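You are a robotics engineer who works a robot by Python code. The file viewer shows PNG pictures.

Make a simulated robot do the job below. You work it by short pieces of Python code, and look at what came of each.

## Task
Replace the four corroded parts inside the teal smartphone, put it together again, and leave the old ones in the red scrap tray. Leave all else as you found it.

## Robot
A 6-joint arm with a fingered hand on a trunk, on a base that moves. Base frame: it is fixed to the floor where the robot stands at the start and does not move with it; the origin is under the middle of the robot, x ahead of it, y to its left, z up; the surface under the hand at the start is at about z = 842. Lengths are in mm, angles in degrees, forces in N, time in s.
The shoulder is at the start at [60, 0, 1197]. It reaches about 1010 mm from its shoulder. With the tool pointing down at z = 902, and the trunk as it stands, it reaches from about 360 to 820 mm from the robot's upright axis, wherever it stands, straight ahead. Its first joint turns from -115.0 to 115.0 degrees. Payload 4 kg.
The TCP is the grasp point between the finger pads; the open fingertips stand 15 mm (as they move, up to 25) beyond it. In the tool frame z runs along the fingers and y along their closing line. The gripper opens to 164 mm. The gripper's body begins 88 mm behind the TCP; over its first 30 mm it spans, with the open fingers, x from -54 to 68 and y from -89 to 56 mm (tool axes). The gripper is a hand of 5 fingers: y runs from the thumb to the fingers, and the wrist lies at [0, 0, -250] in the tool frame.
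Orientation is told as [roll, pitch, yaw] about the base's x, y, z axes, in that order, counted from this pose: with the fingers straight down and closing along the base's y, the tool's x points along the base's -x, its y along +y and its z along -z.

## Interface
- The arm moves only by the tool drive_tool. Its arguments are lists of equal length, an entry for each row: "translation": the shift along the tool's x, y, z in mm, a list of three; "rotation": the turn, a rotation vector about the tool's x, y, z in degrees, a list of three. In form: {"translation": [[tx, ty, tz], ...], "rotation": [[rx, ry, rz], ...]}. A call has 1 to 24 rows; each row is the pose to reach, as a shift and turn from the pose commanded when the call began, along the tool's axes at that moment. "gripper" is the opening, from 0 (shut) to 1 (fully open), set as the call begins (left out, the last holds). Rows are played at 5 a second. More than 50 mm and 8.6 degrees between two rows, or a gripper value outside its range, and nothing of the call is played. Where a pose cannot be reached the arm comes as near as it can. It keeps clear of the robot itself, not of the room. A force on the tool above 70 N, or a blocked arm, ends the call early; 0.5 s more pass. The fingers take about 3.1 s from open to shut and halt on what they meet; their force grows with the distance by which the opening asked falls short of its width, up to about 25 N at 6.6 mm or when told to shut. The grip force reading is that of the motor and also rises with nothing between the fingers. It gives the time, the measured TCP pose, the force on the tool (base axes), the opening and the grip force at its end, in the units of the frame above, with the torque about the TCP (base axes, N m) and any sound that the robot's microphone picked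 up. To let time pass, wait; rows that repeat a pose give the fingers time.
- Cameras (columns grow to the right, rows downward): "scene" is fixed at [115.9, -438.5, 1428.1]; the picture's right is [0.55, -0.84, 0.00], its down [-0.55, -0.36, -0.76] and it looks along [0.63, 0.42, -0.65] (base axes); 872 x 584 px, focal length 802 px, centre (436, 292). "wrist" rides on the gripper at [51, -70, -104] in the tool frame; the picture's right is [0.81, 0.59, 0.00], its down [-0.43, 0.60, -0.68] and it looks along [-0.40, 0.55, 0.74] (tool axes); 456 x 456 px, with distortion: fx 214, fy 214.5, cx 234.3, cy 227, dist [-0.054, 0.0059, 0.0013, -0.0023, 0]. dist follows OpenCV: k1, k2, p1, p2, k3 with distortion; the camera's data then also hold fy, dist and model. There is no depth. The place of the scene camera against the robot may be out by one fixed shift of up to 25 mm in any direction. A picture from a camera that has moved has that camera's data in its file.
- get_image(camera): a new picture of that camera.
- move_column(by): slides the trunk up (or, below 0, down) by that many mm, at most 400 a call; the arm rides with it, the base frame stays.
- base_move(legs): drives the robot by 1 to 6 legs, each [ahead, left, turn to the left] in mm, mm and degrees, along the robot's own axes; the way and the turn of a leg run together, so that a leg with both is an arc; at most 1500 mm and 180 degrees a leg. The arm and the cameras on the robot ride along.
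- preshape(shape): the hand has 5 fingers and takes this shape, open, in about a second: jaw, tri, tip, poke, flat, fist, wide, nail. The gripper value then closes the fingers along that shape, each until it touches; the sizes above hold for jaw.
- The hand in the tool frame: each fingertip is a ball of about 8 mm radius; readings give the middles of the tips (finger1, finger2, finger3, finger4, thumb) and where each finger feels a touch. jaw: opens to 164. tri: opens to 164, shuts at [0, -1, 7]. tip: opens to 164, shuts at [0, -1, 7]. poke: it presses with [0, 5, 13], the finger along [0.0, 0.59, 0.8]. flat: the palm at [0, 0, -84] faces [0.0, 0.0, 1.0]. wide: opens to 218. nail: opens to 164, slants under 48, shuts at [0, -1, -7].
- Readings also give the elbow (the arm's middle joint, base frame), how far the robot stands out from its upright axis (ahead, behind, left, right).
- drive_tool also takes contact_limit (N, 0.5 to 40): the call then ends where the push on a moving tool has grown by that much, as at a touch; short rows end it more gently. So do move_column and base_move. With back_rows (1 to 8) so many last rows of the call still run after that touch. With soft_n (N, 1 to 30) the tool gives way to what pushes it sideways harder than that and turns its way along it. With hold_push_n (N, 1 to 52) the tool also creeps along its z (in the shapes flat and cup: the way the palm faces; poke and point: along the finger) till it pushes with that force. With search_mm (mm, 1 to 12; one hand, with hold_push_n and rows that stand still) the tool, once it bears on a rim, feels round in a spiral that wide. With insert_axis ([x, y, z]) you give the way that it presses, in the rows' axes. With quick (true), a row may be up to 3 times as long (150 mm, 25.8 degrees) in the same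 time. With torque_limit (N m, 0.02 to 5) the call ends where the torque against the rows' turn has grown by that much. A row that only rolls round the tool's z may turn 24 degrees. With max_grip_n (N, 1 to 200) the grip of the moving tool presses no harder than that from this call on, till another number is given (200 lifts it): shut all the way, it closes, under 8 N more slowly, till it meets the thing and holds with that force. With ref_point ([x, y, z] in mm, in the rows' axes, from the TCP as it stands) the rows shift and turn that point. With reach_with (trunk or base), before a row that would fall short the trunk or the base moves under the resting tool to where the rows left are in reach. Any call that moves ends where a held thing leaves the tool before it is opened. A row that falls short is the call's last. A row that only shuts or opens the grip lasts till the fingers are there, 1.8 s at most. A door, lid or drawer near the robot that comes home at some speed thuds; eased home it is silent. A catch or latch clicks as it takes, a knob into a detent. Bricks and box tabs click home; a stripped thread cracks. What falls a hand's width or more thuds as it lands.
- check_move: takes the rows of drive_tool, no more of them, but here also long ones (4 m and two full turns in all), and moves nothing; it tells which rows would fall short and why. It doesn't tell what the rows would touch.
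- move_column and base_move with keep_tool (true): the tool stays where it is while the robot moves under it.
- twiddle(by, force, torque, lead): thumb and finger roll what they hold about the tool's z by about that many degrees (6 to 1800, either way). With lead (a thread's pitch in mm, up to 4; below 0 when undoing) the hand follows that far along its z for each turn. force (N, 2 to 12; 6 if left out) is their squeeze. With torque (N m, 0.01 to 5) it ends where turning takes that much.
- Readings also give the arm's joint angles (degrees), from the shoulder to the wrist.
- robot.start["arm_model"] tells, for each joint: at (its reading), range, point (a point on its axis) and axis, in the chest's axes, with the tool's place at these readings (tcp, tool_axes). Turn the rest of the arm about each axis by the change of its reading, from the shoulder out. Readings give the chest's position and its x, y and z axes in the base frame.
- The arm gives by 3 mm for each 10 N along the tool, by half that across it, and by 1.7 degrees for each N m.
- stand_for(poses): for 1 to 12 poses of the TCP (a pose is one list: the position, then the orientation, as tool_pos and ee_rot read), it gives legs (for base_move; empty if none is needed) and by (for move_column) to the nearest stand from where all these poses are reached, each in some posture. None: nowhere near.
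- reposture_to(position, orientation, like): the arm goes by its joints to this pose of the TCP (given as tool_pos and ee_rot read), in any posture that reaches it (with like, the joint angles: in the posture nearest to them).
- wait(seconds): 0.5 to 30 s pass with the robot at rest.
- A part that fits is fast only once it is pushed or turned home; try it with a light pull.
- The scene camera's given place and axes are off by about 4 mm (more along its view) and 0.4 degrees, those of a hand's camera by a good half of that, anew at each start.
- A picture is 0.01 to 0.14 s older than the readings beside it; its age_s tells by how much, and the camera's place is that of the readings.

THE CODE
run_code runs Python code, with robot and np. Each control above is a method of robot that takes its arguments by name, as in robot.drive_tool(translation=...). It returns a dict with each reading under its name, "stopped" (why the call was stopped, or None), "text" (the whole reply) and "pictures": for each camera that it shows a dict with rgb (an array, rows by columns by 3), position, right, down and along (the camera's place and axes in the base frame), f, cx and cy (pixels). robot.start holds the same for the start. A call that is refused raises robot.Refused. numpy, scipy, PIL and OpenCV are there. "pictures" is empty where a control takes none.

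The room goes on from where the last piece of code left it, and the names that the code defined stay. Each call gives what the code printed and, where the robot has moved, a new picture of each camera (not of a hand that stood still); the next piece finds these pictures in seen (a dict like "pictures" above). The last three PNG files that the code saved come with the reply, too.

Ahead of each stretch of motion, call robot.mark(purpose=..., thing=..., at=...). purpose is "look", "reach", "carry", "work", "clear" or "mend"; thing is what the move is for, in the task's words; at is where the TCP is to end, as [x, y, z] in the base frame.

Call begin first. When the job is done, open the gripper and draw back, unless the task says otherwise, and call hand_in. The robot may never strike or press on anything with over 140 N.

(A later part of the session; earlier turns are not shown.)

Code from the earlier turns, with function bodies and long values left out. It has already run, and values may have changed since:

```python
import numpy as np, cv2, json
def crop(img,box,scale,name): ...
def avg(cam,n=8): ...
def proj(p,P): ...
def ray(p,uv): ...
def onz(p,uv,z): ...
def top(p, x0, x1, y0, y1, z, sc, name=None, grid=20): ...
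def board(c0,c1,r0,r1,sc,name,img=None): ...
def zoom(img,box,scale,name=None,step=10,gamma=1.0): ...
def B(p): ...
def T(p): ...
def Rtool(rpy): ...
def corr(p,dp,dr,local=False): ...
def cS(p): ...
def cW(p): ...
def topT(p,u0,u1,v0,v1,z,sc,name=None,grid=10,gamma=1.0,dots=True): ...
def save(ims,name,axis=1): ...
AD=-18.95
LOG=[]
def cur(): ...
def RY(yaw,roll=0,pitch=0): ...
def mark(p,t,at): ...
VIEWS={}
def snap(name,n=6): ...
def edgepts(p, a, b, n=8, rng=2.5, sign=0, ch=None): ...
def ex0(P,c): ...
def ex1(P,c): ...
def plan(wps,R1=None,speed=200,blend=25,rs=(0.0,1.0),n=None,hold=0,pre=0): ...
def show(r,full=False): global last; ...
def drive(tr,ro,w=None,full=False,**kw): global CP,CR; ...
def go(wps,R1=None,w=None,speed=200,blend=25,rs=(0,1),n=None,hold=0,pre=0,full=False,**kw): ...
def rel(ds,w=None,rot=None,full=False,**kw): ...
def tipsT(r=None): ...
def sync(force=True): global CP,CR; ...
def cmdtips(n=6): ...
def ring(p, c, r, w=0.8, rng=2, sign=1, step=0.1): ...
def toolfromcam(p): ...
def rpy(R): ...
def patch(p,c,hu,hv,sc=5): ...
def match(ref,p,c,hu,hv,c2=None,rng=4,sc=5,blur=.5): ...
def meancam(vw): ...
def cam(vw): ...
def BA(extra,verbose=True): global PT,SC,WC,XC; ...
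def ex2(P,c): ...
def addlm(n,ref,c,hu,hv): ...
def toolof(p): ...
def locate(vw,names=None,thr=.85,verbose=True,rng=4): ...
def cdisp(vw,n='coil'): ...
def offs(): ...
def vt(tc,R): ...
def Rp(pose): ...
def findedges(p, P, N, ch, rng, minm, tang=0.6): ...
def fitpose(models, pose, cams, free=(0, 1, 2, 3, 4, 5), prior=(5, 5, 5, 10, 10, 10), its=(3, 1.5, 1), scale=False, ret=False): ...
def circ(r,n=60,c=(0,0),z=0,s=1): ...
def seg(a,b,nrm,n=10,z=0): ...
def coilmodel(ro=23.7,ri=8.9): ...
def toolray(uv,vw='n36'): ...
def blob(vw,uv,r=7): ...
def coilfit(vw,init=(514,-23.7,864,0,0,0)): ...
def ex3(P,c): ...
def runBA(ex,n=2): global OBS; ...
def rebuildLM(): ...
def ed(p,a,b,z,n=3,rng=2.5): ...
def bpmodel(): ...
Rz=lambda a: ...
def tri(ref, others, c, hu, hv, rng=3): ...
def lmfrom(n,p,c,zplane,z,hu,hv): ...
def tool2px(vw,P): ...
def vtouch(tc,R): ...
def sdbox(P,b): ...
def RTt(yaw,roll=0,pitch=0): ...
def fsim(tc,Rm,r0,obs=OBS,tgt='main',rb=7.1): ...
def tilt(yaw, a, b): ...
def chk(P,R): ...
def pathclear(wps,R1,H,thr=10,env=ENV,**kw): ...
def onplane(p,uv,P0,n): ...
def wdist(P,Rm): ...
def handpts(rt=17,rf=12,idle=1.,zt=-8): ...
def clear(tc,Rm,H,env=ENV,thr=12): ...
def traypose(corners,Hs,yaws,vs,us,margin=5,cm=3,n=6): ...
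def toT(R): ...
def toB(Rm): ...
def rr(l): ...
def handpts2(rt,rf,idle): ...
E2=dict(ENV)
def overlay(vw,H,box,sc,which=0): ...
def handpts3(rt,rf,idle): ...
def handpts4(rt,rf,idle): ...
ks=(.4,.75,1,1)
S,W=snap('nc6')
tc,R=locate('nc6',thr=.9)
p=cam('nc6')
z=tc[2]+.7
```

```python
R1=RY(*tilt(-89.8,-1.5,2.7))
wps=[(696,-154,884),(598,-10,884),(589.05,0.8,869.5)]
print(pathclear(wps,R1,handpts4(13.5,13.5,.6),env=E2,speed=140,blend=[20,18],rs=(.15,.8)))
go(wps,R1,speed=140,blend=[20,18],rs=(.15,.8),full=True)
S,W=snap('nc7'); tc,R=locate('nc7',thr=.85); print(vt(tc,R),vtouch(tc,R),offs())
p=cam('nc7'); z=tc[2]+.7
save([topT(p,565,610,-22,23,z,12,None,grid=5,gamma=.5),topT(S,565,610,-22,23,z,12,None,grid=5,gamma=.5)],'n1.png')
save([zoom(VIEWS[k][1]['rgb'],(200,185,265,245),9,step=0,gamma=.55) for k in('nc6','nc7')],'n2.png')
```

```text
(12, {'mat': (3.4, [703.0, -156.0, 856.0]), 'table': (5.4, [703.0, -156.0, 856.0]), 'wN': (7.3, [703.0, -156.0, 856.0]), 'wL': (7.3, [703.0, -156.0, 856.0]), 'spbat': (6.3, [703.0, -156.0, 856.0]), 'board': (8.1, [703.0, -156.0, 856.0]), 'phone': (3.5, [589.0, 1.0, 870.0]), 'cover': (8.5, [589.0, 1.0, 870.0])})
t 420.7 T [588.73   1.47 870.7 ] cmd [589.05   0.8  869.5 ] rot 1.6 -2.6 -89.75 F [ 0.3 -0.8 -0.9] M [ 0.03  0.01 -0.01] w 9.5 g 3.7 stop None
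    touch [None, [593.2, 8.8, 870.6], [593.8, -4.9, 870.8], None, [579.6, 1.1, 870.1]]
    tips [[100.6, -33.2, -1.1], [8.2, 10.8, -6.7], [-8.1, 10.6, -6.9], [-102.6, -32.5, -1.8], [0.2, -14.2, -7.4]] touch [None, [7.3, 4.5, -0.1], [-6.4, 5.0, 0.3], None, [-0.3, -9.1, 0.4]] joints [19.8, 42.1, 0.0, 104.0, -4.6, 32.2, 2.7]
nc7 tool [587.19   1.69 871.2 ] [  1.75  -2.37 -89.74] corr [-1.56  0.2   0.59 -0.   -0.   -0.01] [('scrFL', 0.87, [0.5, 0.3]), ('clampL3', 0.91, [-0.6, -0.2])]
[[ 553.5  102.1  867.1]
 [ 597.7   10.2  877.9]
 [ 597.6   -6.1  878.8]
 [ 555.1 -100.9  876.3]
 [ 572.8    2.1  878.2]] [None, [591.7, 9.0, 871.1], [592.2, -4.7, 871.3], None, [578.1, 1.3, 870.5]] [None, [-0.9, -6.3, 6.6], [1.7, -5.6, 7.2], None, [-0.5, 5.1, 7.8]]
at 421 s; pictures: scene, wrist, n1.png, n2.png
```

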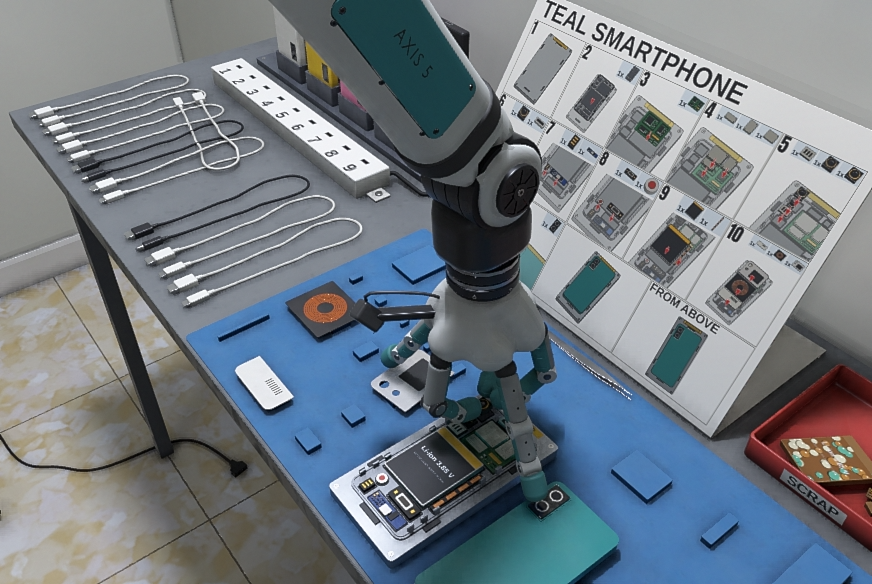

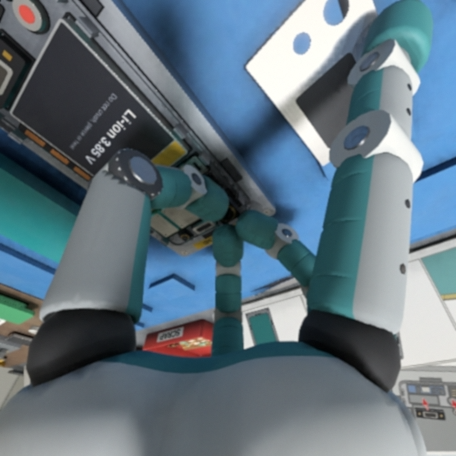

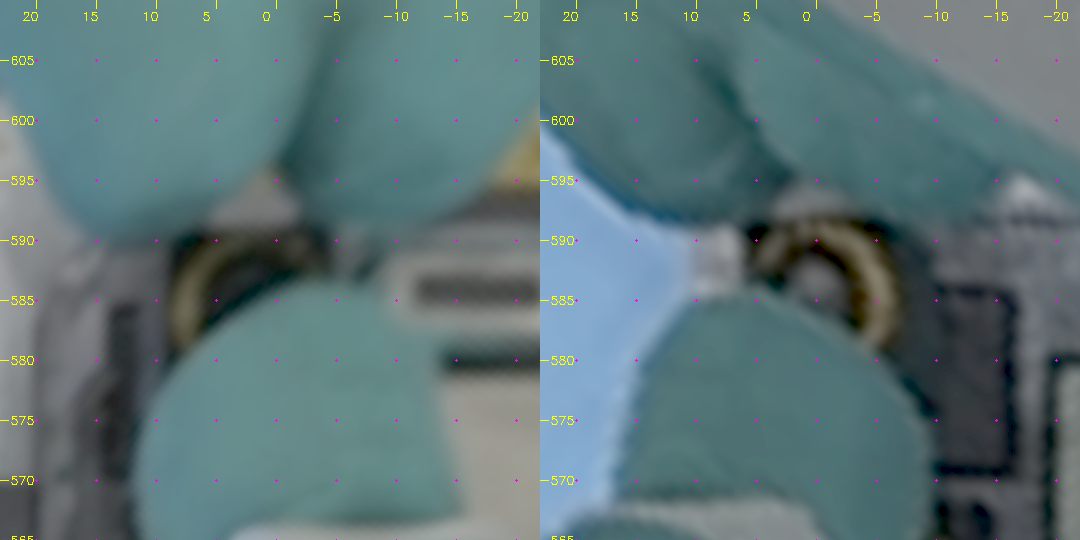

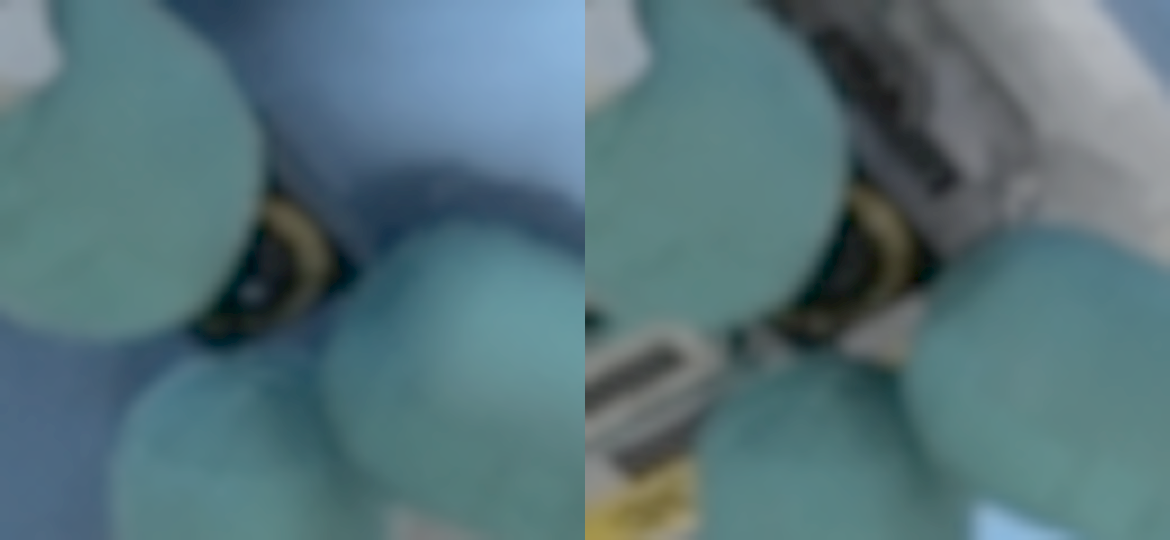

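```python
Sb=cS(VIEWS['nc0'][0])
addlm('liion',Sb,(516.5,-9,862.7),6,10); addlm('v385',Sb,(516.5,-31,862.7),6,11); addlm('vibS',Sb,(469.3,-3.8,860.7),6,6); addlm('batNR',Sb,(481,-46,862.7),2.5,3); addlm('batY',Sb,(541,2,862.7),5,5);addlm('spkS',Sb,(469.75,-28,861.4),5,8); addlm('earS',Sb,(594,-25,861),3.5,9)
NS=['liion','v385','vibS','batY','spkS','scrFL','clampL3','postL1','postL2','vib3','flex1','flex2','labL','clampL','clampL2']
tc,R=locate('nc7',NS,thr=.7); p=cam('nc7')
save([topT(q,455,620,-65,25,862.7,5,None,grid=10,gamma=.7) for q in(p,S,Sb)],'n2.png')
z=tc[2]
save([np.concatenate([topT(q,572,602,-14,16,zz,16,None,grid=5,gamma=.5) for q in(p,S)],1) for zz in(z-1,z+.5)],'n1.png',axis=0)
```

```text
nc7 tool [588.45   1.92 870.38] [  1.71  -2.34 -89.83] corr [-0.13  0.02 -0.16  0.05 -0.07  0.06] [('liion', 0.97, [0.1, 0.7]), ('v385', 0.96, [-0.0, 0.7]), ('batY', 0.73, [0.4, 1.4]), ('scrFL', 0.87, [-0.4, 0.0]), ('clampL3', 0.91, [-2.4, -0.9]), ('vib3', 0.82, [-0.1, -2.1]), ('flex2', 0.74, [0.6, -0.4])]
at 421 s; pictures: n2.png, n1.png
```

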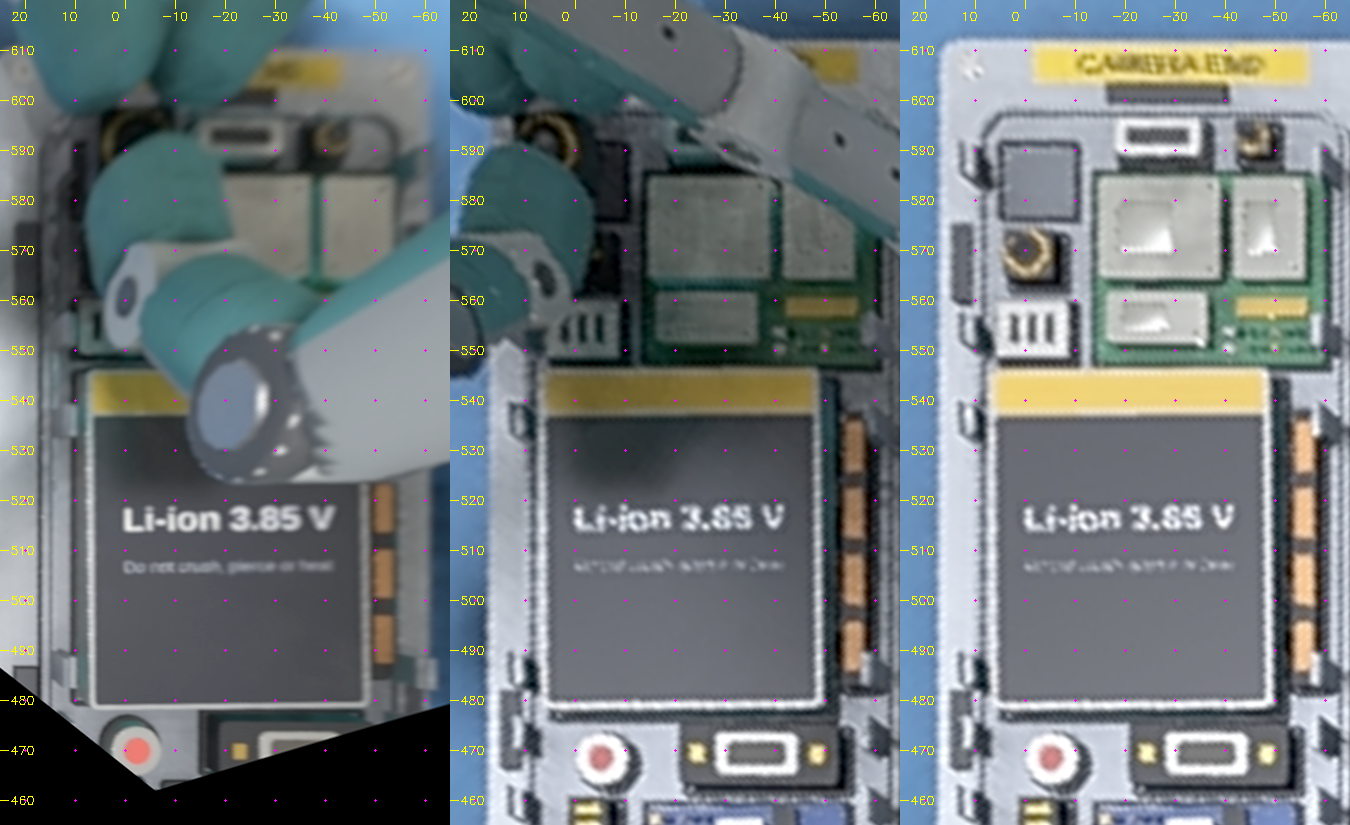

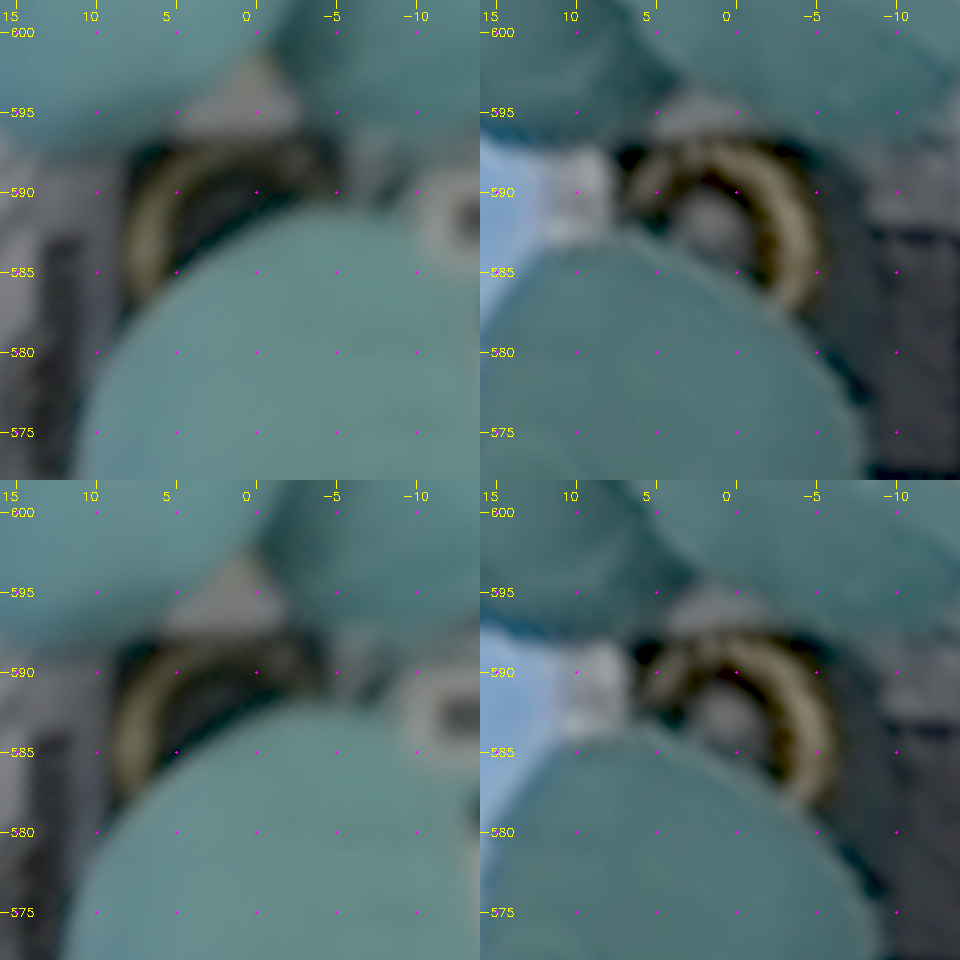

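```python
d=np.array([0,-.2,-6.6])
r=rel([d*k for k in(.3,.58,.8,.93,1,1)],contact_limit=2.5,full=True)
S,W=snap('nc8'); tc,R=locate('nc8',['liion','v385','batY','scrFL','flex2','spkS','earS'],thr=.7); print(vt(tc,R),vtouch(tc,R),offs())
p=cam('nc8'); z=tc[2]
save([np.concatenate([topT(q,572,602,-14,16,zz,16,None,grid=5,gamma=.5) for q in(p,S)],1) for zz in(z-1.2,)],'n1.png',axis=0)
```

```text
t 422.1 T [589.72   0.43 863.7 ] cmd [589.05   0.6  862.9 ] rot 1.5 -2.6 -89.75 F [-0.2 -0.9  2.2] M [ 0.03  0.02 -0.04] w 9.9 g 3.4 stop None
    touch [None, [594.2, 7.4, 863.3], [594.6, -6.5, 863.2], None, [578.7, 0.1, 863.0]]
    tips [[100.6, -33.2, -1.1], [7.6, 11.2, -6.0], [-7.4, 10.6, -7.0], [-102.6, -32.5, -1.8], [0.2, -14.2, -7.4]] touch [None, [7.0, 4.5, 0.2], [-6.9, 4.8, 0.9], None, [-0.3, -11.0, 0.4]] joints [19.9, 42.9, 0.0, 103.7, -4.6, 31.7, 2.7]
nc8 tool [588.9    0.7  864.09] [  1.71  -2.38 -90.01] corr [-0.91  0.61  0.01 -0.01 -0.09  0.18] [('liion', 0.97, [-0.0, -0.1]), ('v385', 0.96, [-0.0, 0.1]), ('batY', 0.73, [1.6, -0.3]), ('scrFL', 0.76, [-0.1, 1.2]), ('earS', 0.88, [-0.9, 0.0])]
[[ 555.7  101.2  860. ]
 [ 599.9    8.6  870.1]
 [ 599.3   -6.4  871.7]
 [ 556.3 -101.8  869.2]
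 [ 574.5    1.2  871. ]] [None, [593.4, 7.7, 863.7], [593.7, -6.2, 863.6], None, [577.9, 0.4, 863.4]] [None, [-0.6, -6.7, 6.2], [0.5, -5.8, 7.9], None, [-0.5, 3.2, 7.8]]
at 422 s; pictures: scene, wrist, n1.png
```

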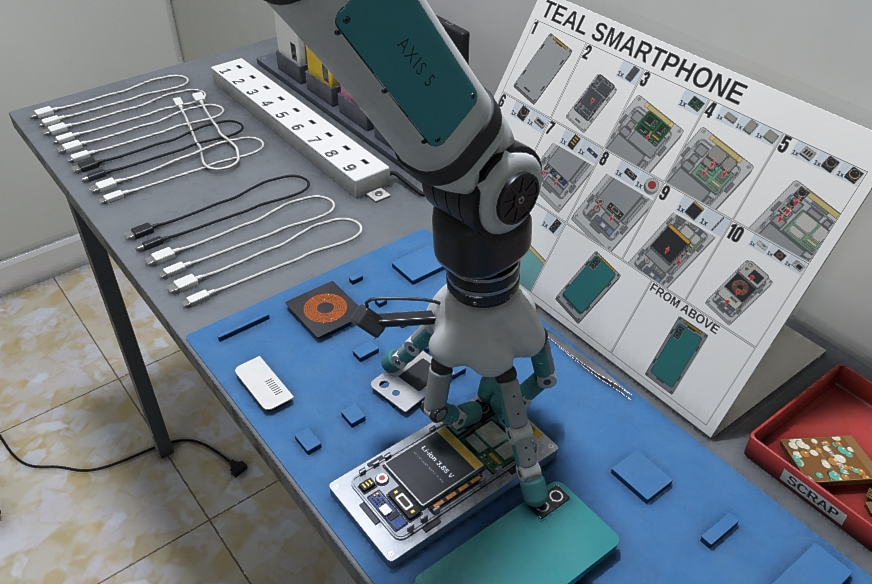

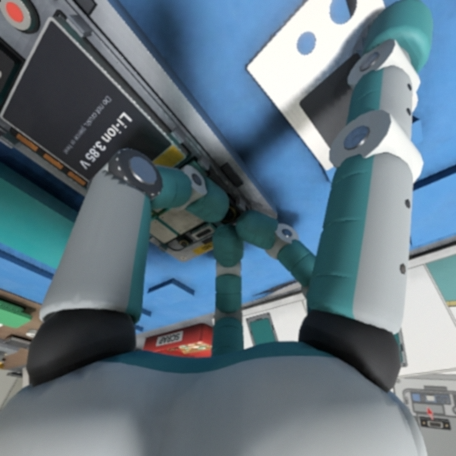

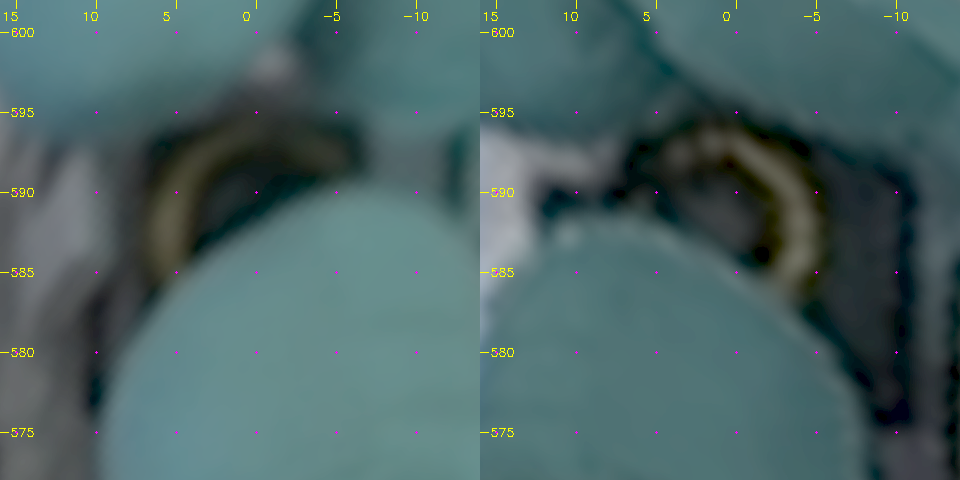

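```python
mark('clear','new main camera',(589,0.6,863.5))
r=rel([(0,0,0),(0,0,.3)],w=16,max_grip_n=200)
mark('reach','new main camera',(601.5,0.6,867))
go([(589.1,0.6,869),(601.8,0.6,867.5)],RY(*tilt(-89.8,0,1)),speed=40,blend=4,rs=(.2,1),full=True)
S,W=snap('nc9'); tc,R=locate('nc9',['liion','v385','batY','scrFL','flex2','spkS','earS'],thr=.7); print(vt(tc,R),vtouch(tc,R))
p=cam('nc9'); z=863.3
save([topT(q,565,610,-22,23,z,12,None,grid=5,gamma=.5) for q in(p,S)],'n1.png')
```

```text
t 423.4 T [588.7    1.24 862.7 ] cmd [589.05   0.6  863.2 ] rot 1.5 -2.6 -89.75 F [-0.  -0.5  2.3] M [-0.04 -0.    0.03] w 16.8 g 0.1 stop None
    touch [None, None, None, None, [571.4, 0.9, 862.2]]
t 424.5 T [600.88   0.88 865.9 ] cmd [601.8   0.6 867.5] rot 0.0 -0.8 -89.65 F [ 0.3 -0.5  0.6] M [0.04 0.   0.01] w 15.9 g 0.0 stop None
    tips [[111.0, -35.9, -9.3], [9.6, 13.7, -6.3], [-10.3, 13.1, -7.0], [-107.7, -35.0, -5.5], [0.6, -17.0, -7.2]] touch None joints [20.6, 44.5, 0.0, 99.8, -1.4, 35.6, -0.8]
nc9 tool [601.03   1.38 866.78] [  0.13  -0.75 -89.57] corr [ 0.11 -0.    0.26 -0.04 -0.02  0.13] [('liion', 0.98, [0.1, 0.0]), ('v385', 0.97, [-0.1, 0.1]), ('scrFL', 0.97, [0.2, -0.1]), ('flex2', 0.75, [0.1, -1.3]), ('earS', 0.84, [-1.5, 0.5])]
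[[ 564.3  112.2  874.5]
 [ 614.6   11.2  873. ]
 [ 614.2   -8.7  873.9]
 [ 566.8 -106.5  873.6]
 [ 584.     1.9  873.9]] []
at 424 s; pictures: scene, wrist, n1.png
```

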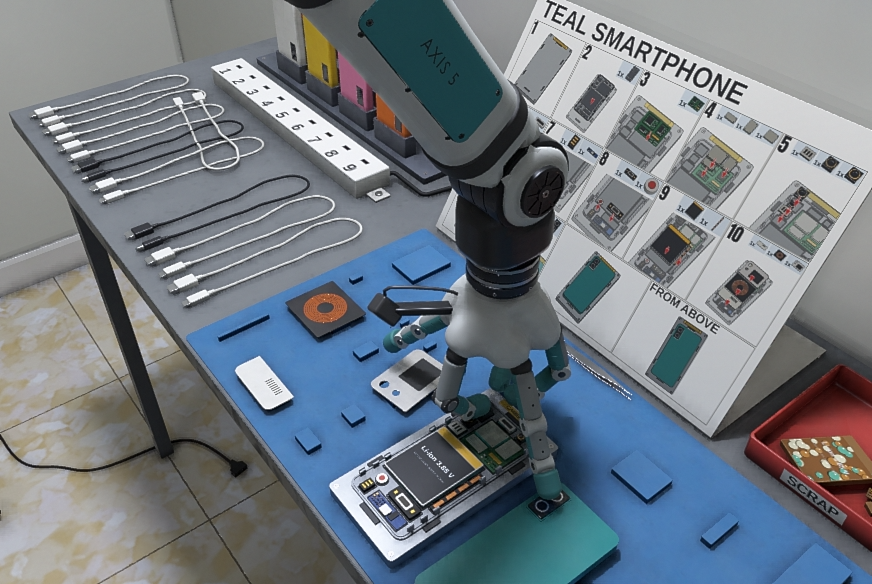

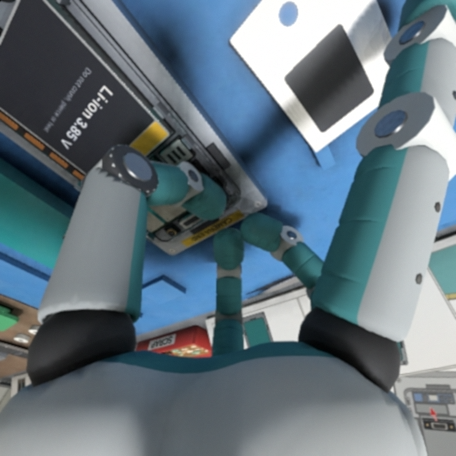

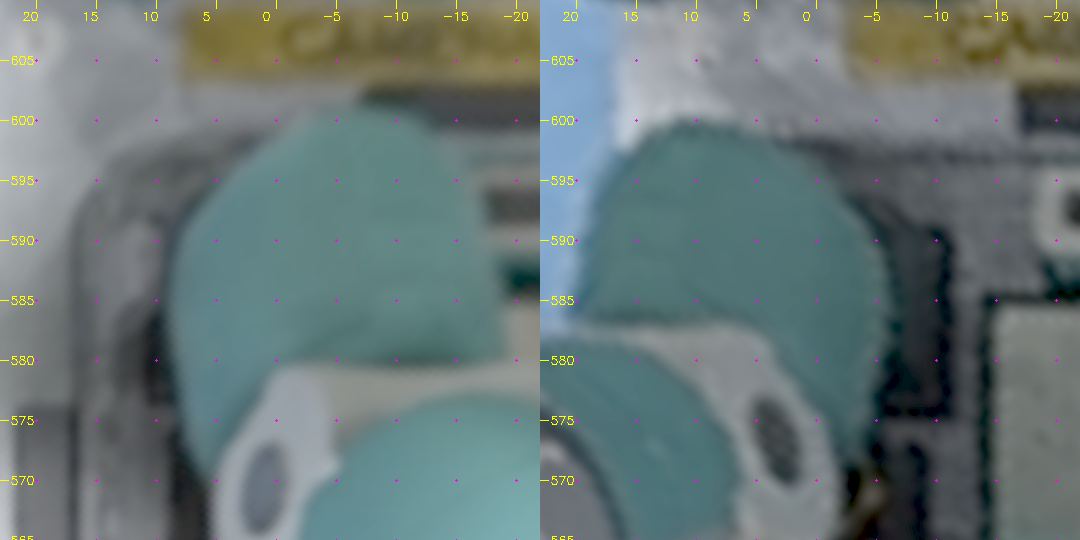

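```python
mark('work','new main camera',(602.5,0.3,862.8))
r=rel([(.8,-.4,-1.2),(1,-.5,-2.8),(1,-.5,-4.2),(1,-.5,-5.4),(1,-.5,-6.4),(1,-.5,-7.2),(1,-.5,-7.2)],contact_limit=9,full=True)
S,W=snap('nc10'); tc,R=locate('nc10',['liion','v385','batY','scrFL','flex2','spkS','earS'],thr=.7); print(vt(tc,R),vtouch(tc,R))
```

```text
t 426.4 T [600.97  -1.52 863.1 ] cmd [602.8   0.1 860.3] rot 0.0 -0.8 -89.65 F [-1.   1.   7.5] M [0.01 0.12 0.02] w 17.1 g 0.0 stop None
    {'heard': 'snap'}
    touch [None, None, None, None, [585.6, -1.4, 864.4]]
    tips [[112.4, -36.3, -10.3], [9.6, 13.7, -6.3], [-9.5, 12.8, -8.5], [-107.7, -35.0, -5.5], [0.3, -14.7, -8.9]] touch [None, None, None, None, [0.2, -15.4, -1.3]] joints [20.7, 45.2, 0.0, 99.2, -1.4, 35.5, -0.9]
nc10 tool [601.5   -0.47 862.53] [  0.07  -0.79 -89.68] corr [ 0.33  0.53 -0.75 -0.02 -0.    0.07] [('liion', 0.98, [0.3, -0.2]), ('v385', 0.98, [0.0, 0.0]), ('scrFL', 0.96, [0.0, -0.1]), ('earS', 0.84, [-1.1, 0.5])]
[[ 564.6  111.9  871.2]
 [ 615.1    9.3  868.7]
 [ 614.3   -9.8  871.2]
 [ 567.1 -108.3  869.5]
 [ 586.8   -0.1  871.4]] [None, None, None, None, [586.1, -0.3, 863.8]]
at 426 s; pictures: scene, wrist
```

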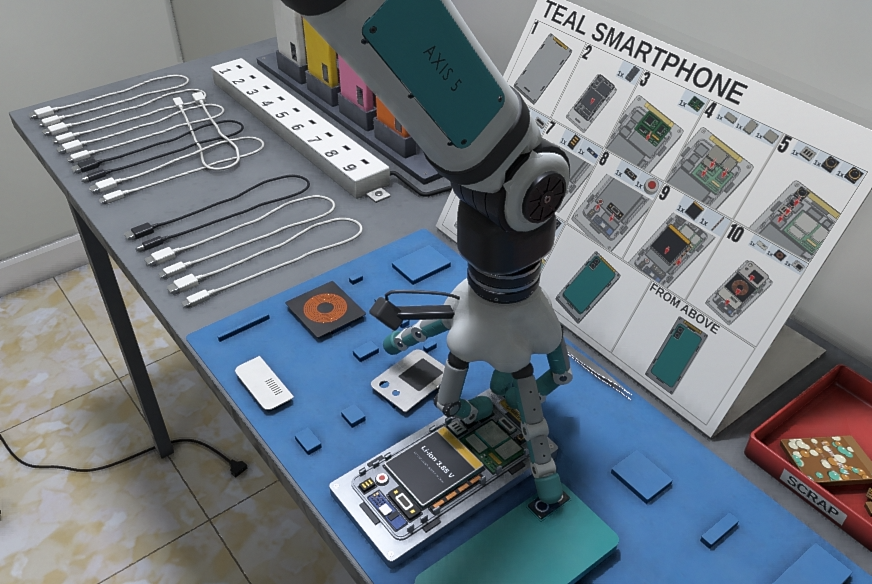

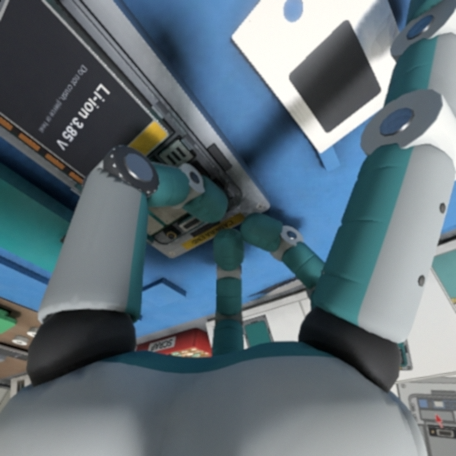

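```python
print([(vw,T(VIEWS[vw][2]['tool_pos']).round().astype(int).tolist(),round(VIEWS[vw][2]['ee_rot'][2]-AD)) for vw in VIEWS if 140<VIEWS[vw][2].get('time',0)<200])
Sx=cS(VIEWS['nb0'][0])
save([topT(Sx,510,620,40,125,849.5,7,None,grid=10),topT(cam('nc9'),510,620,40,125,849.5,7,None,grid=10)],'n1.png')
for i in range(67,81):
    l=LOG[i]; e=l['ee_rot']; print(i,l['time'],T(l['tool_pos']).round(1).tolist(),[e[0],e[1],round(e[2]-AD,1)],T(l['force']).round(0).tolist(),l['width'],l['grasp_force'],*rr(l),l.get('touch'),l.get('heard') or '')
```

```text
[('c3k', [553, 235, 858], 0), ('b0', [471, -24, 877], -90), ('b1', [469, -24, 863], -90), ('b2', [468, -25, 863], -90), ('b3', [469, -23, 874], -90), ('b4', [449, 167, 849], -90), ('b5', [447, 167, 869], -90), ('t0', [575, -24, 879], -90), ('br1', [575, -24, 879], -90), ('br2', [579, -23, 870], -90), ('br3', [577, -23, 867], -90), ('br4', [578, -24, 864], -90), ('br5', [576, -25, 866], -90), ('br6', [579, -24, 866], -90), ('br7', [578, -25, 866], -90), ('br8', [576, -25, 865], -90), ('br9', [579, -26, 877], -90), ('br10', [554, 87, 858], 0), ('br11', [559, 86, 850], 0), ('br12', [559, 86, 850], 0), ('br13', [559, 85, 868], 0)]
67 162.6 [575.4, -24.4, 878.8] [-3.1, 0.0, -89.8] [-0.0, -0.0, -0.0] 63.0 0.1 [119, 39, 40, 117, 40] [-11, 2, 2, -11, 2] None 
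68 163.9 [578.9, -23.4, 870.1] [-3.0, 0.2, -89.5] [1.0, 1.0, -0.0] 56.4 0.0 [119, 37, 38, 118, 37] [-11, -2, -2, -10, -2] None 
69 165.8 [577.0, -23.5, 866.7] [-3.1, 0.2, -89.6] [-0.0, -1.0, 1.0] 56.6 0.0 [118, 37, 38, 120, 37] [-11, -2, -2, -12, -2] [None, None, None, None, [-1.5, -35.3, 7.0]] 
70 172.3 [578.3, -24.4, 863.6] [-3.0, 0.1, -89.5] [2.0, -1.0, 1.0] 20.8 4.9 [102, 32, 31, 105, 4] [1, -8, -8, 0, -8] [None, [19.6, 20.5, -1.7], [-19.3, 20.5, -0.9], None, None] 
71 181.6 [576.1, -24.5, 866.5] [-3.0, 0.0, -89.6] [0.0, 0.0, 1.0] 54.2 0.1 [119, 35, 36, 115, 35] [-12, -4, -4, -7, -4] [None, [20.8, 23.1, 0.6], None, None, None] 
72 182.9 [578.8, -23.7, 866.2] [-3.1, 0.1, -89.8] [0.0, 1.0, 3.0] 54.0 0.0 [119, 35, 35, 117, 35] [-12, -4, -4, -11, -4] [None, None, None, None, [-1.0, -32.5, 4.2]] 
73 184.0 [578.1, -24.6, 865.5] [-3.0, 0.1, -89.6] [0.0, -1.0, 4.0] 50.9 4.4 [111, 32, 33, 108, 33] [-4, -6, -5, -3, -6] [None, [18.1, 21.3, -0.8], [-19.3, 21.2, 0.1], None, [0.7, -29.4, 2.1]] 
74 185.2 [576.4, -24.5, 864.9] [-0.6, 0.3, -89.8] [-2.0, -1.0, 5.0] 49.9 4.4 [100, 32, 32, 106, 32] [2, -5, -6, -1, -6] [None, [18.7, 21.7, 0.9], [-19.4, 22.4, 0.1], [-101.4, -33.1, 5.6], [2.7, -30.3, 1.5]] 
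75 187.7 [578.5, -26.0, 876.6] [-0.5, 0.4, -90.0] [-1.0, -0.0, 1.0] 50.1 4.6 [100, 32, 33, 106, 32] [2, -5, -6, -1, -6] [None, [18.5, 22.2, 0.2], [-20.3, 22.9, 0.2], None, [1.3, -30.2, 1.3]] pop
76 191.7 [554.1, 87.0, 858.1] [0.3, 0.1, -0.1] [0.0, 0.0, 0.0] 50.1 4.7 [100, 32, 33, 106, 32] [2, -5, -6, -1, -6] [None, [19.6, 21.4, -0.5], [-19.7, 21.5, 0.0], None, [1.8, -29.9, 0.9]] 
77 193.3 [558.8, 85.8, 850.2] [0.3, 0.1, -0.1] [-0.0, -1.0, -1.0] 50.1 4.4 [102, 32, 33, 106, 32] [1, -5, -5, -1, -6] [[95.2, -31.1, 8.9], [19.6, 23.4, -0.3], [-20.0, 22.5, 0.3], None, [2.0, -29.8, 1.2]] 
78 193.9 [558.8, 85.8, 850.3] [0.3, 0.1, -0.1] [-0.0, 1.0, 0.0] 50.1 4.5 [102, 32, 33, 106, 32] [1, -5, -5, -1, -6] [[96.3, -31.6, 9.0], [18.6, 23.1, 0.4], [-19.1, 21.8, -0.7], None, [2.5, -29.7, 1.5]] 
79 195.6 [559.6, 85.5, 851.6] [0.3, 0.0, -0.1] [-0.0, -0.0, -0.0] 56.7 0.0 [118, 37, 36, 115, 37] [-11, -2, -2, -9, -2] None 
80 196.5 [559.4, 85.5, 867.8] [0.3, 0.0, -0.1] [0.0, -0.0, 1.0] 56.8 0.1 [118, 37, 36, 115, 36] [-11, -2, -2, -9, -2] None
at 426 s; pictures: n1.png
```

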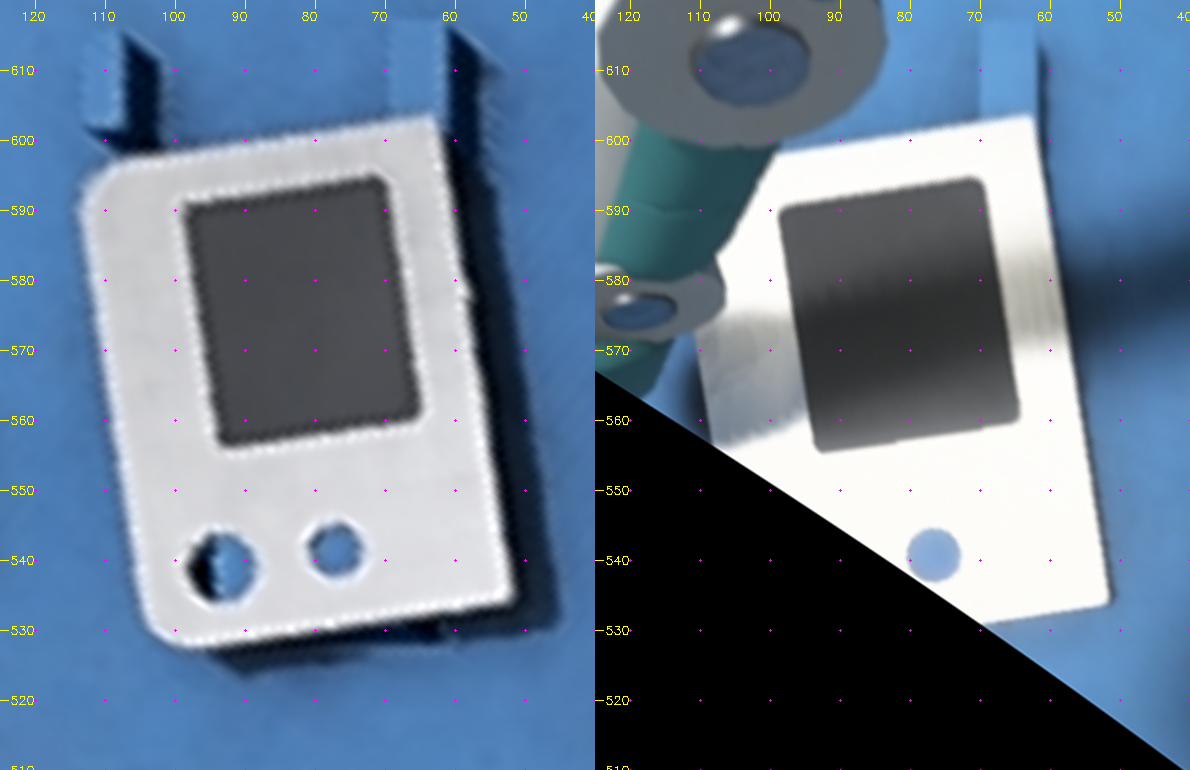

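```python
mark('clear','new main camera',(600,3,876))
rel([(0,0,4),(-.5,1,10),(-2,3,16)])
mark('reach','top bracket',(564.3,87.5,852))
wps=[(590,25,888),(566,84,884),(564.3,87.5,866)]
R1=RY(8.9,0,0)
print(pathclear(wps,R1,handpts4(36,36,0),env=E2,speed=200,blend=[15,15],rs=(0,.9)))
go(wps,R1,w=55.5,speed=200,blend=[15,15],rs=(0,.9),max_grip_n=200,full=True)
S,W=snap('fb0'); tc,R=locate('fb0',thr=.9); print(vt(tc,R))
p=cam('fb0')
save([topT(p,515,615,40,125,849.5,7,None,grid=10),topT(S,515,615,40,125,849.5,7,None,grid=10)],'n1.png')
save([topT(S,550,610,-30,25,862.5,9,None,grid=5,gamma=.7),topT(cS(VIEWS['br11'][0]),550,610,-30,25,862.5,9,None,grid=5,gamma=.7)],'n2.png')
```

```text
t 427.5 T [601.56   2.59 875.3 ] cmd [600.8   3.1 876.3] rot 0.1 -0.8 -89.65 F [ 0.3 -0.8  0.1] M [-0.01 -0.    0.06] w 16.0 g 0.0 stop None
(19, {})
t 431.6 T [563.44  88.05 866.1 ] cmd [564.3  87.5 866. ] rot -0.1 0.1 8.95 F [ 0.4  0.7 -0.2] M [ 0.   -0.01 -0.03] w 53.5 g 0.0 stop None
    tips [[112.4, -36.3, -10.3], [21.2, 27.8, -4.1], [-21.1, 27.7, -3.3], [-107.7, -35.0, -5.5], [-0.1, -34.8, -3.6]] touch None joints [11.3, 41.2, 0.0, 106.6, -0.3, 32.2, -91.1]
fb0 tool [562.93  87.22 866.6 ] [-0.12  0.11  8.98] corr [-0.6  -0.22  0.44 -0.04 -0.03  0.06] [('padD', 0.99, [0.1, 0.1]), ('padG', 0.96, [-0.2, 0.2]), ('clampL3', 0.91, [0.0, -0.1])]
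[[457.6  33.8 877.2]
 [537.7 111.4 870.7]
 [579.4 117.9 869.8]
 [674.8  69.5 872. ]
 [568.5  52.9 870.3]]
at 432 s; pictures: scene, wrist, n1.png, n2.png
```

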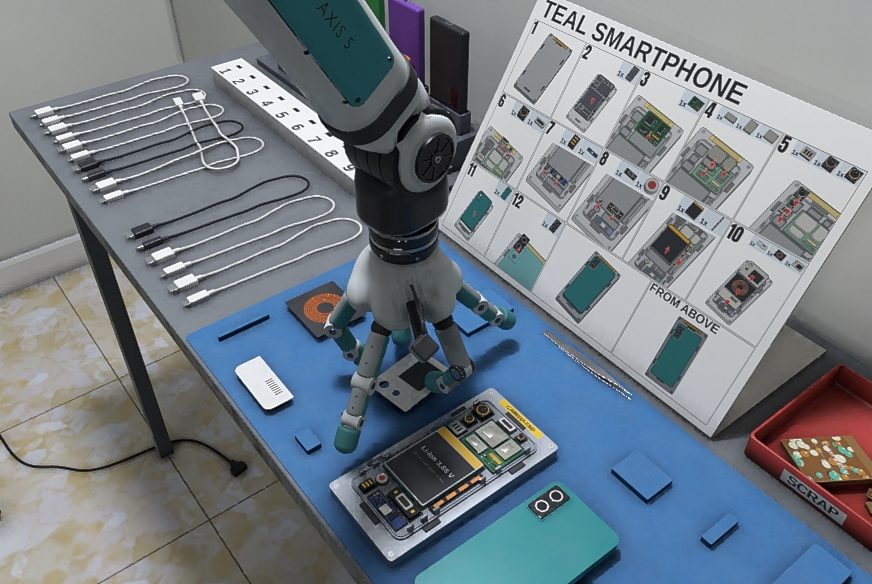

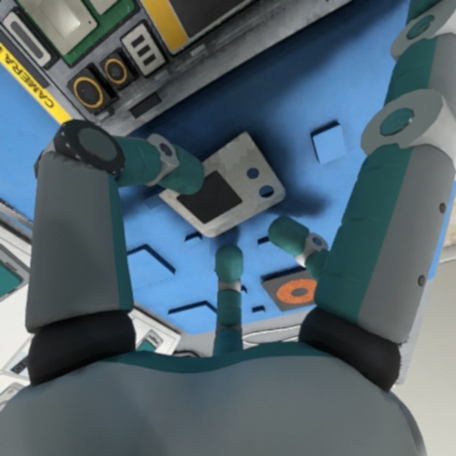

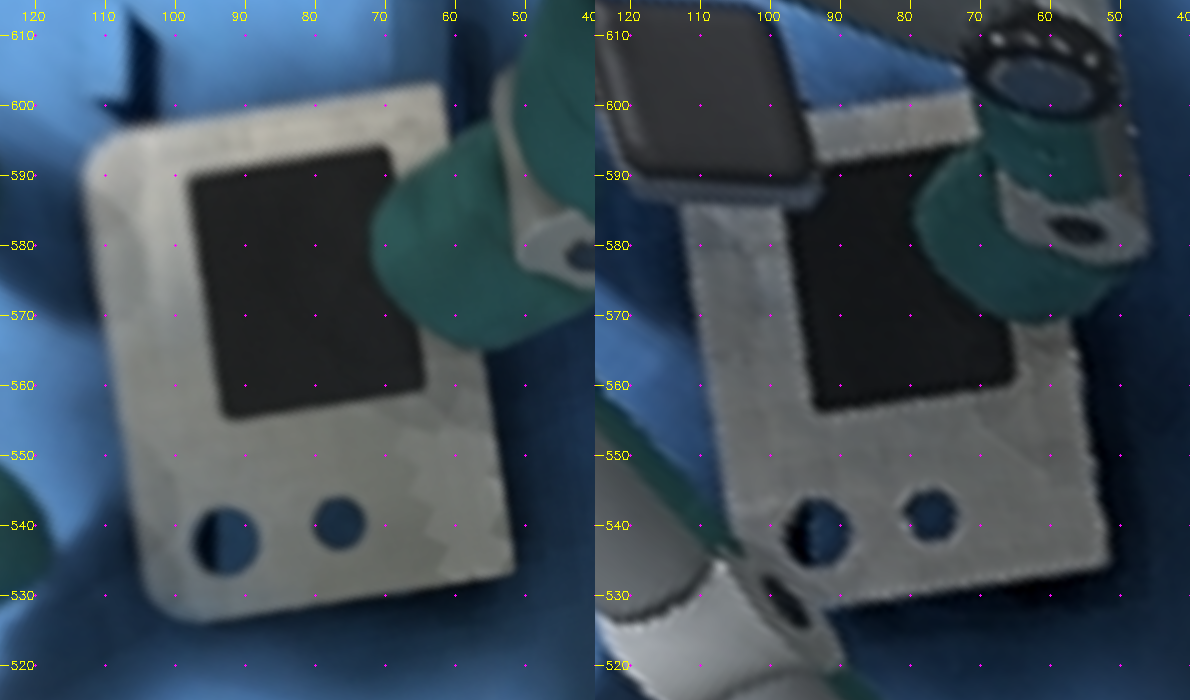

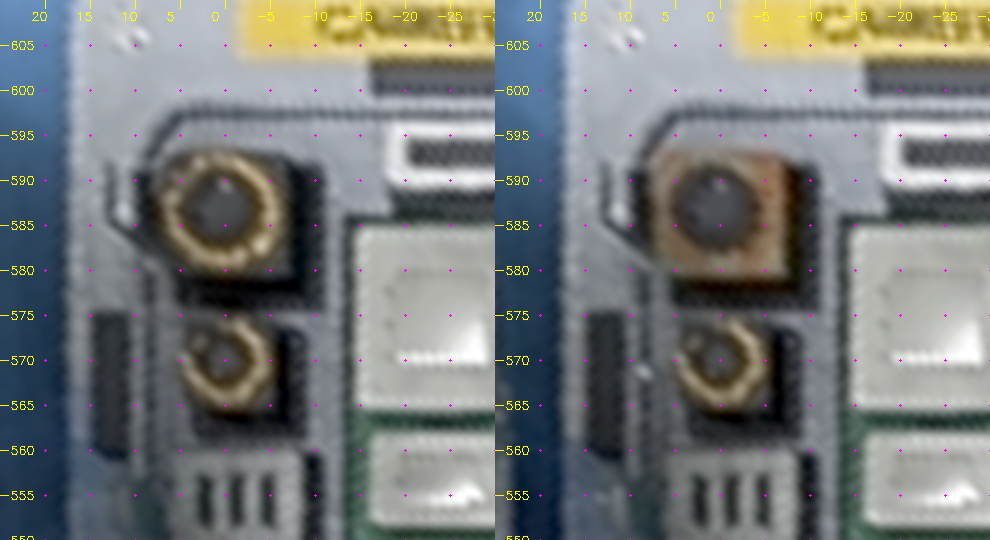

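```python
zs=(3.5,7.5,10.5,12.2,13.3,14,14)
r=rel([(.3*min(z/8,1),0,-z) for z in zs],contact_limit=1.8,full=True)
S,W=snap('fb1'); tc,R=locate('fb1',thr=.9); print(vt(tc,R),vtouch(tc,R),offs())
p=cam('fb1')
save([topT(p,515,615,40,125,849.5,7,None,grid=10,gamma=.7),topT(S,515,615,40,125,849.5,7,None,grid=10,gamma=.7)],'n1.png')
```

```text
t 433.2 T [564.01  88.56 852.1 ] cmd [564.6  87.5 852. ] rot -0.1 0.1 8.95 F [-0.4 -0.   0.9] M [ 0.01 -0.02  0.01] w 53.5 g 0.1 stop None
    tips [[112.4, -36.3, -10.3], [21.2, 27.8, -4.1], [-21.1, 27.7, -3.3], [-107.7, -35.0, -5.5], [-0.1, -34.8, -3.6]] touch None joints [11.2, 43.0, 0.0, 106.0, -0.3, 30.9, -91.0]
fb1 tool [563.34  87.57 852.95] [-0.2   0.11  8.9 ] corr [-0.75 -0.19  1.04 -0.05  0.01  0.  ] [('padD', 0.97, [0.3, 0.2]), ('padG', 0.95, [-0.2, 0.1]), ('clampL3', 0.9, [-0.0, -0.1])]
[[457.9  34.4 863.6]
 [538.1 111.8 857. ]
 [579.9 118.2 856.1]
 [675.2  69.7 858.4]
 [568.8  53.2 856.7]] [] [None, None, None, None, None]
at 433 s; pictures: scene, wrist, n1.png
```

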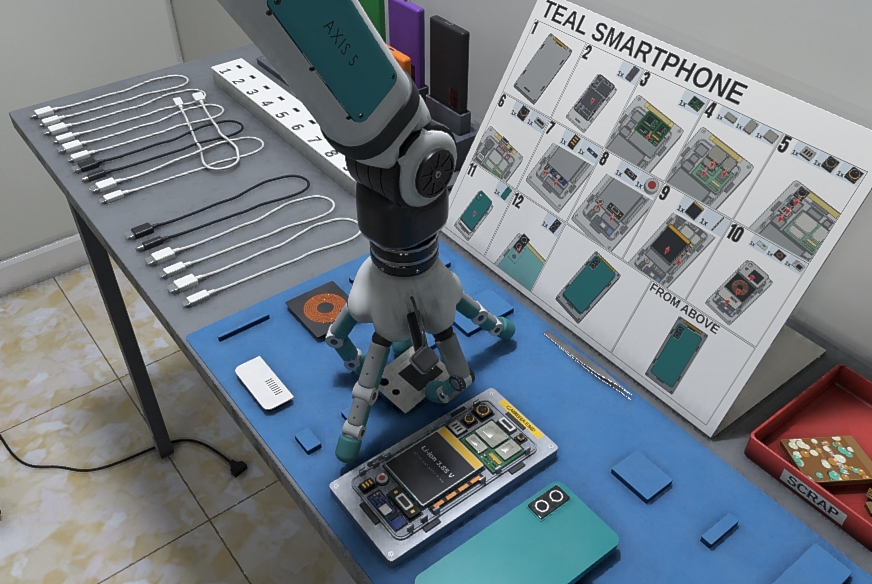

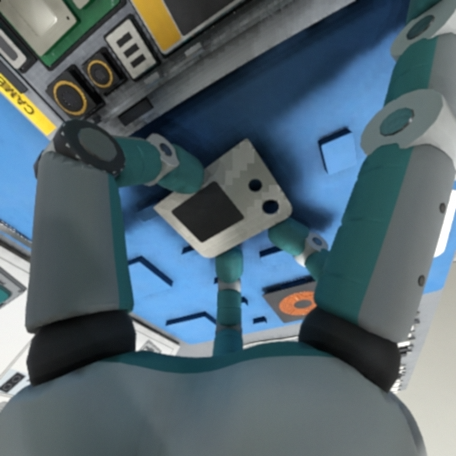

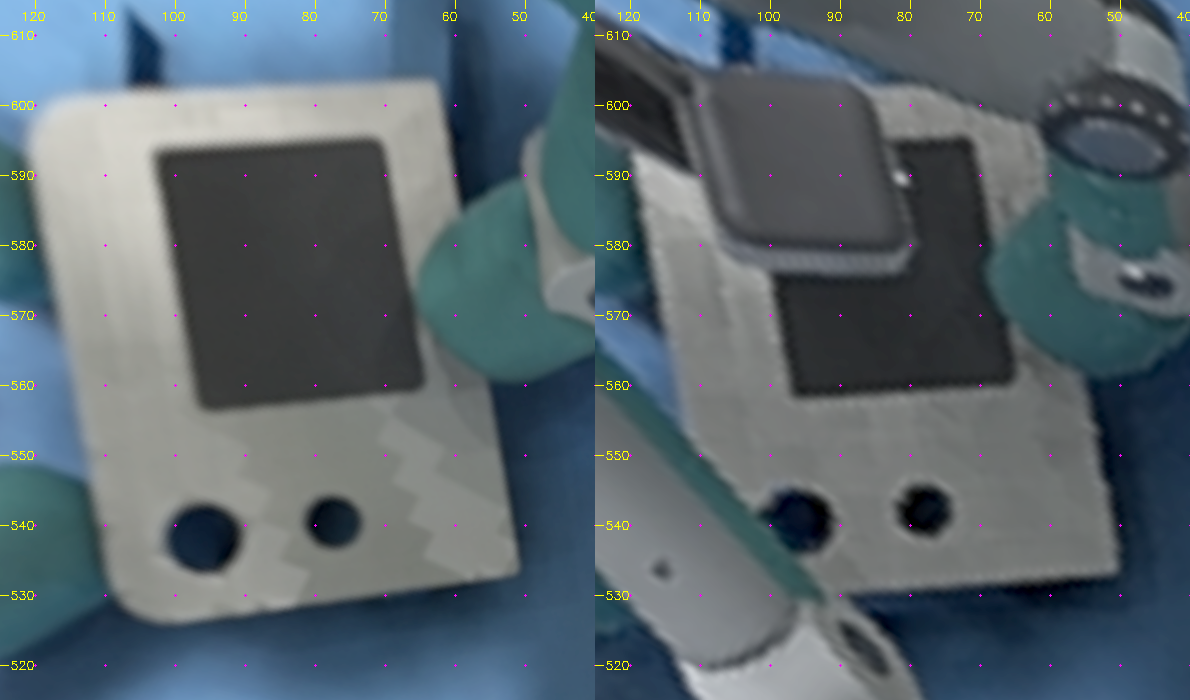

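```python
mark('mend','top bracket',(564.3,86.3,852))
r=rel([(0,0,1.3),(0,-.4,1.5),(.15,-1.0,.9),(.2,-1.2,-.2)],full=True)
S,W=snap('fb2'); tc,R=locate('fb2',thr=.9); print(vt(tc,R),vtouch(tc,R),offs())
p=cam('fb2')
save([topT(p,515,615,40,125,849.5,7,None,grid=10,gamma=.7),topT(S,515,615,40,125,849.5,7,None,grid=10,gamma=.7)],'n1.png')
```

```text
t 434.4 T [564.76  89.13 852.2 ] cmd [564.8  86.3 851.8] rot -0.1 0.1 8.95 F [ 0.1 -0.5  0.4] M [-0.01 -0.01  0.01] w 53.5 g 0.1 stop None
    tips [[112.4, -36.3, -10.3], [21.2, 27.8, -4.1], [-21.1, 27.7, -3.3], [-107.7, -35.0, -5.5], [-0.1, -34.8, -3.6]] touch None joints [11.4, 43.0, 0.0, 106.1, -0.3, 30.9, -91.2]
fb2 tool [564.46  87.28 852.12] [-0.05  0.11  9.  ] corr [-0.04 -0.96 -0.07 -0.   -0.01  0.04] [('padD', 0.98, [-0.0, -0.2]), ('padG', 0.95, [0.3, 0.1]), ('padH', 0.9, [-0.3, 0.1])]
[[459.1  33.9 862.7]
 [539.2 111.4 856.2]
 [581.  117.9 855.4]
 [676.3  69.6 857.4]
 [570.   52.9 855.8]] [] [None, None, None, None, None]
at 434 s; pictures: scene, wrist, n1.png
```

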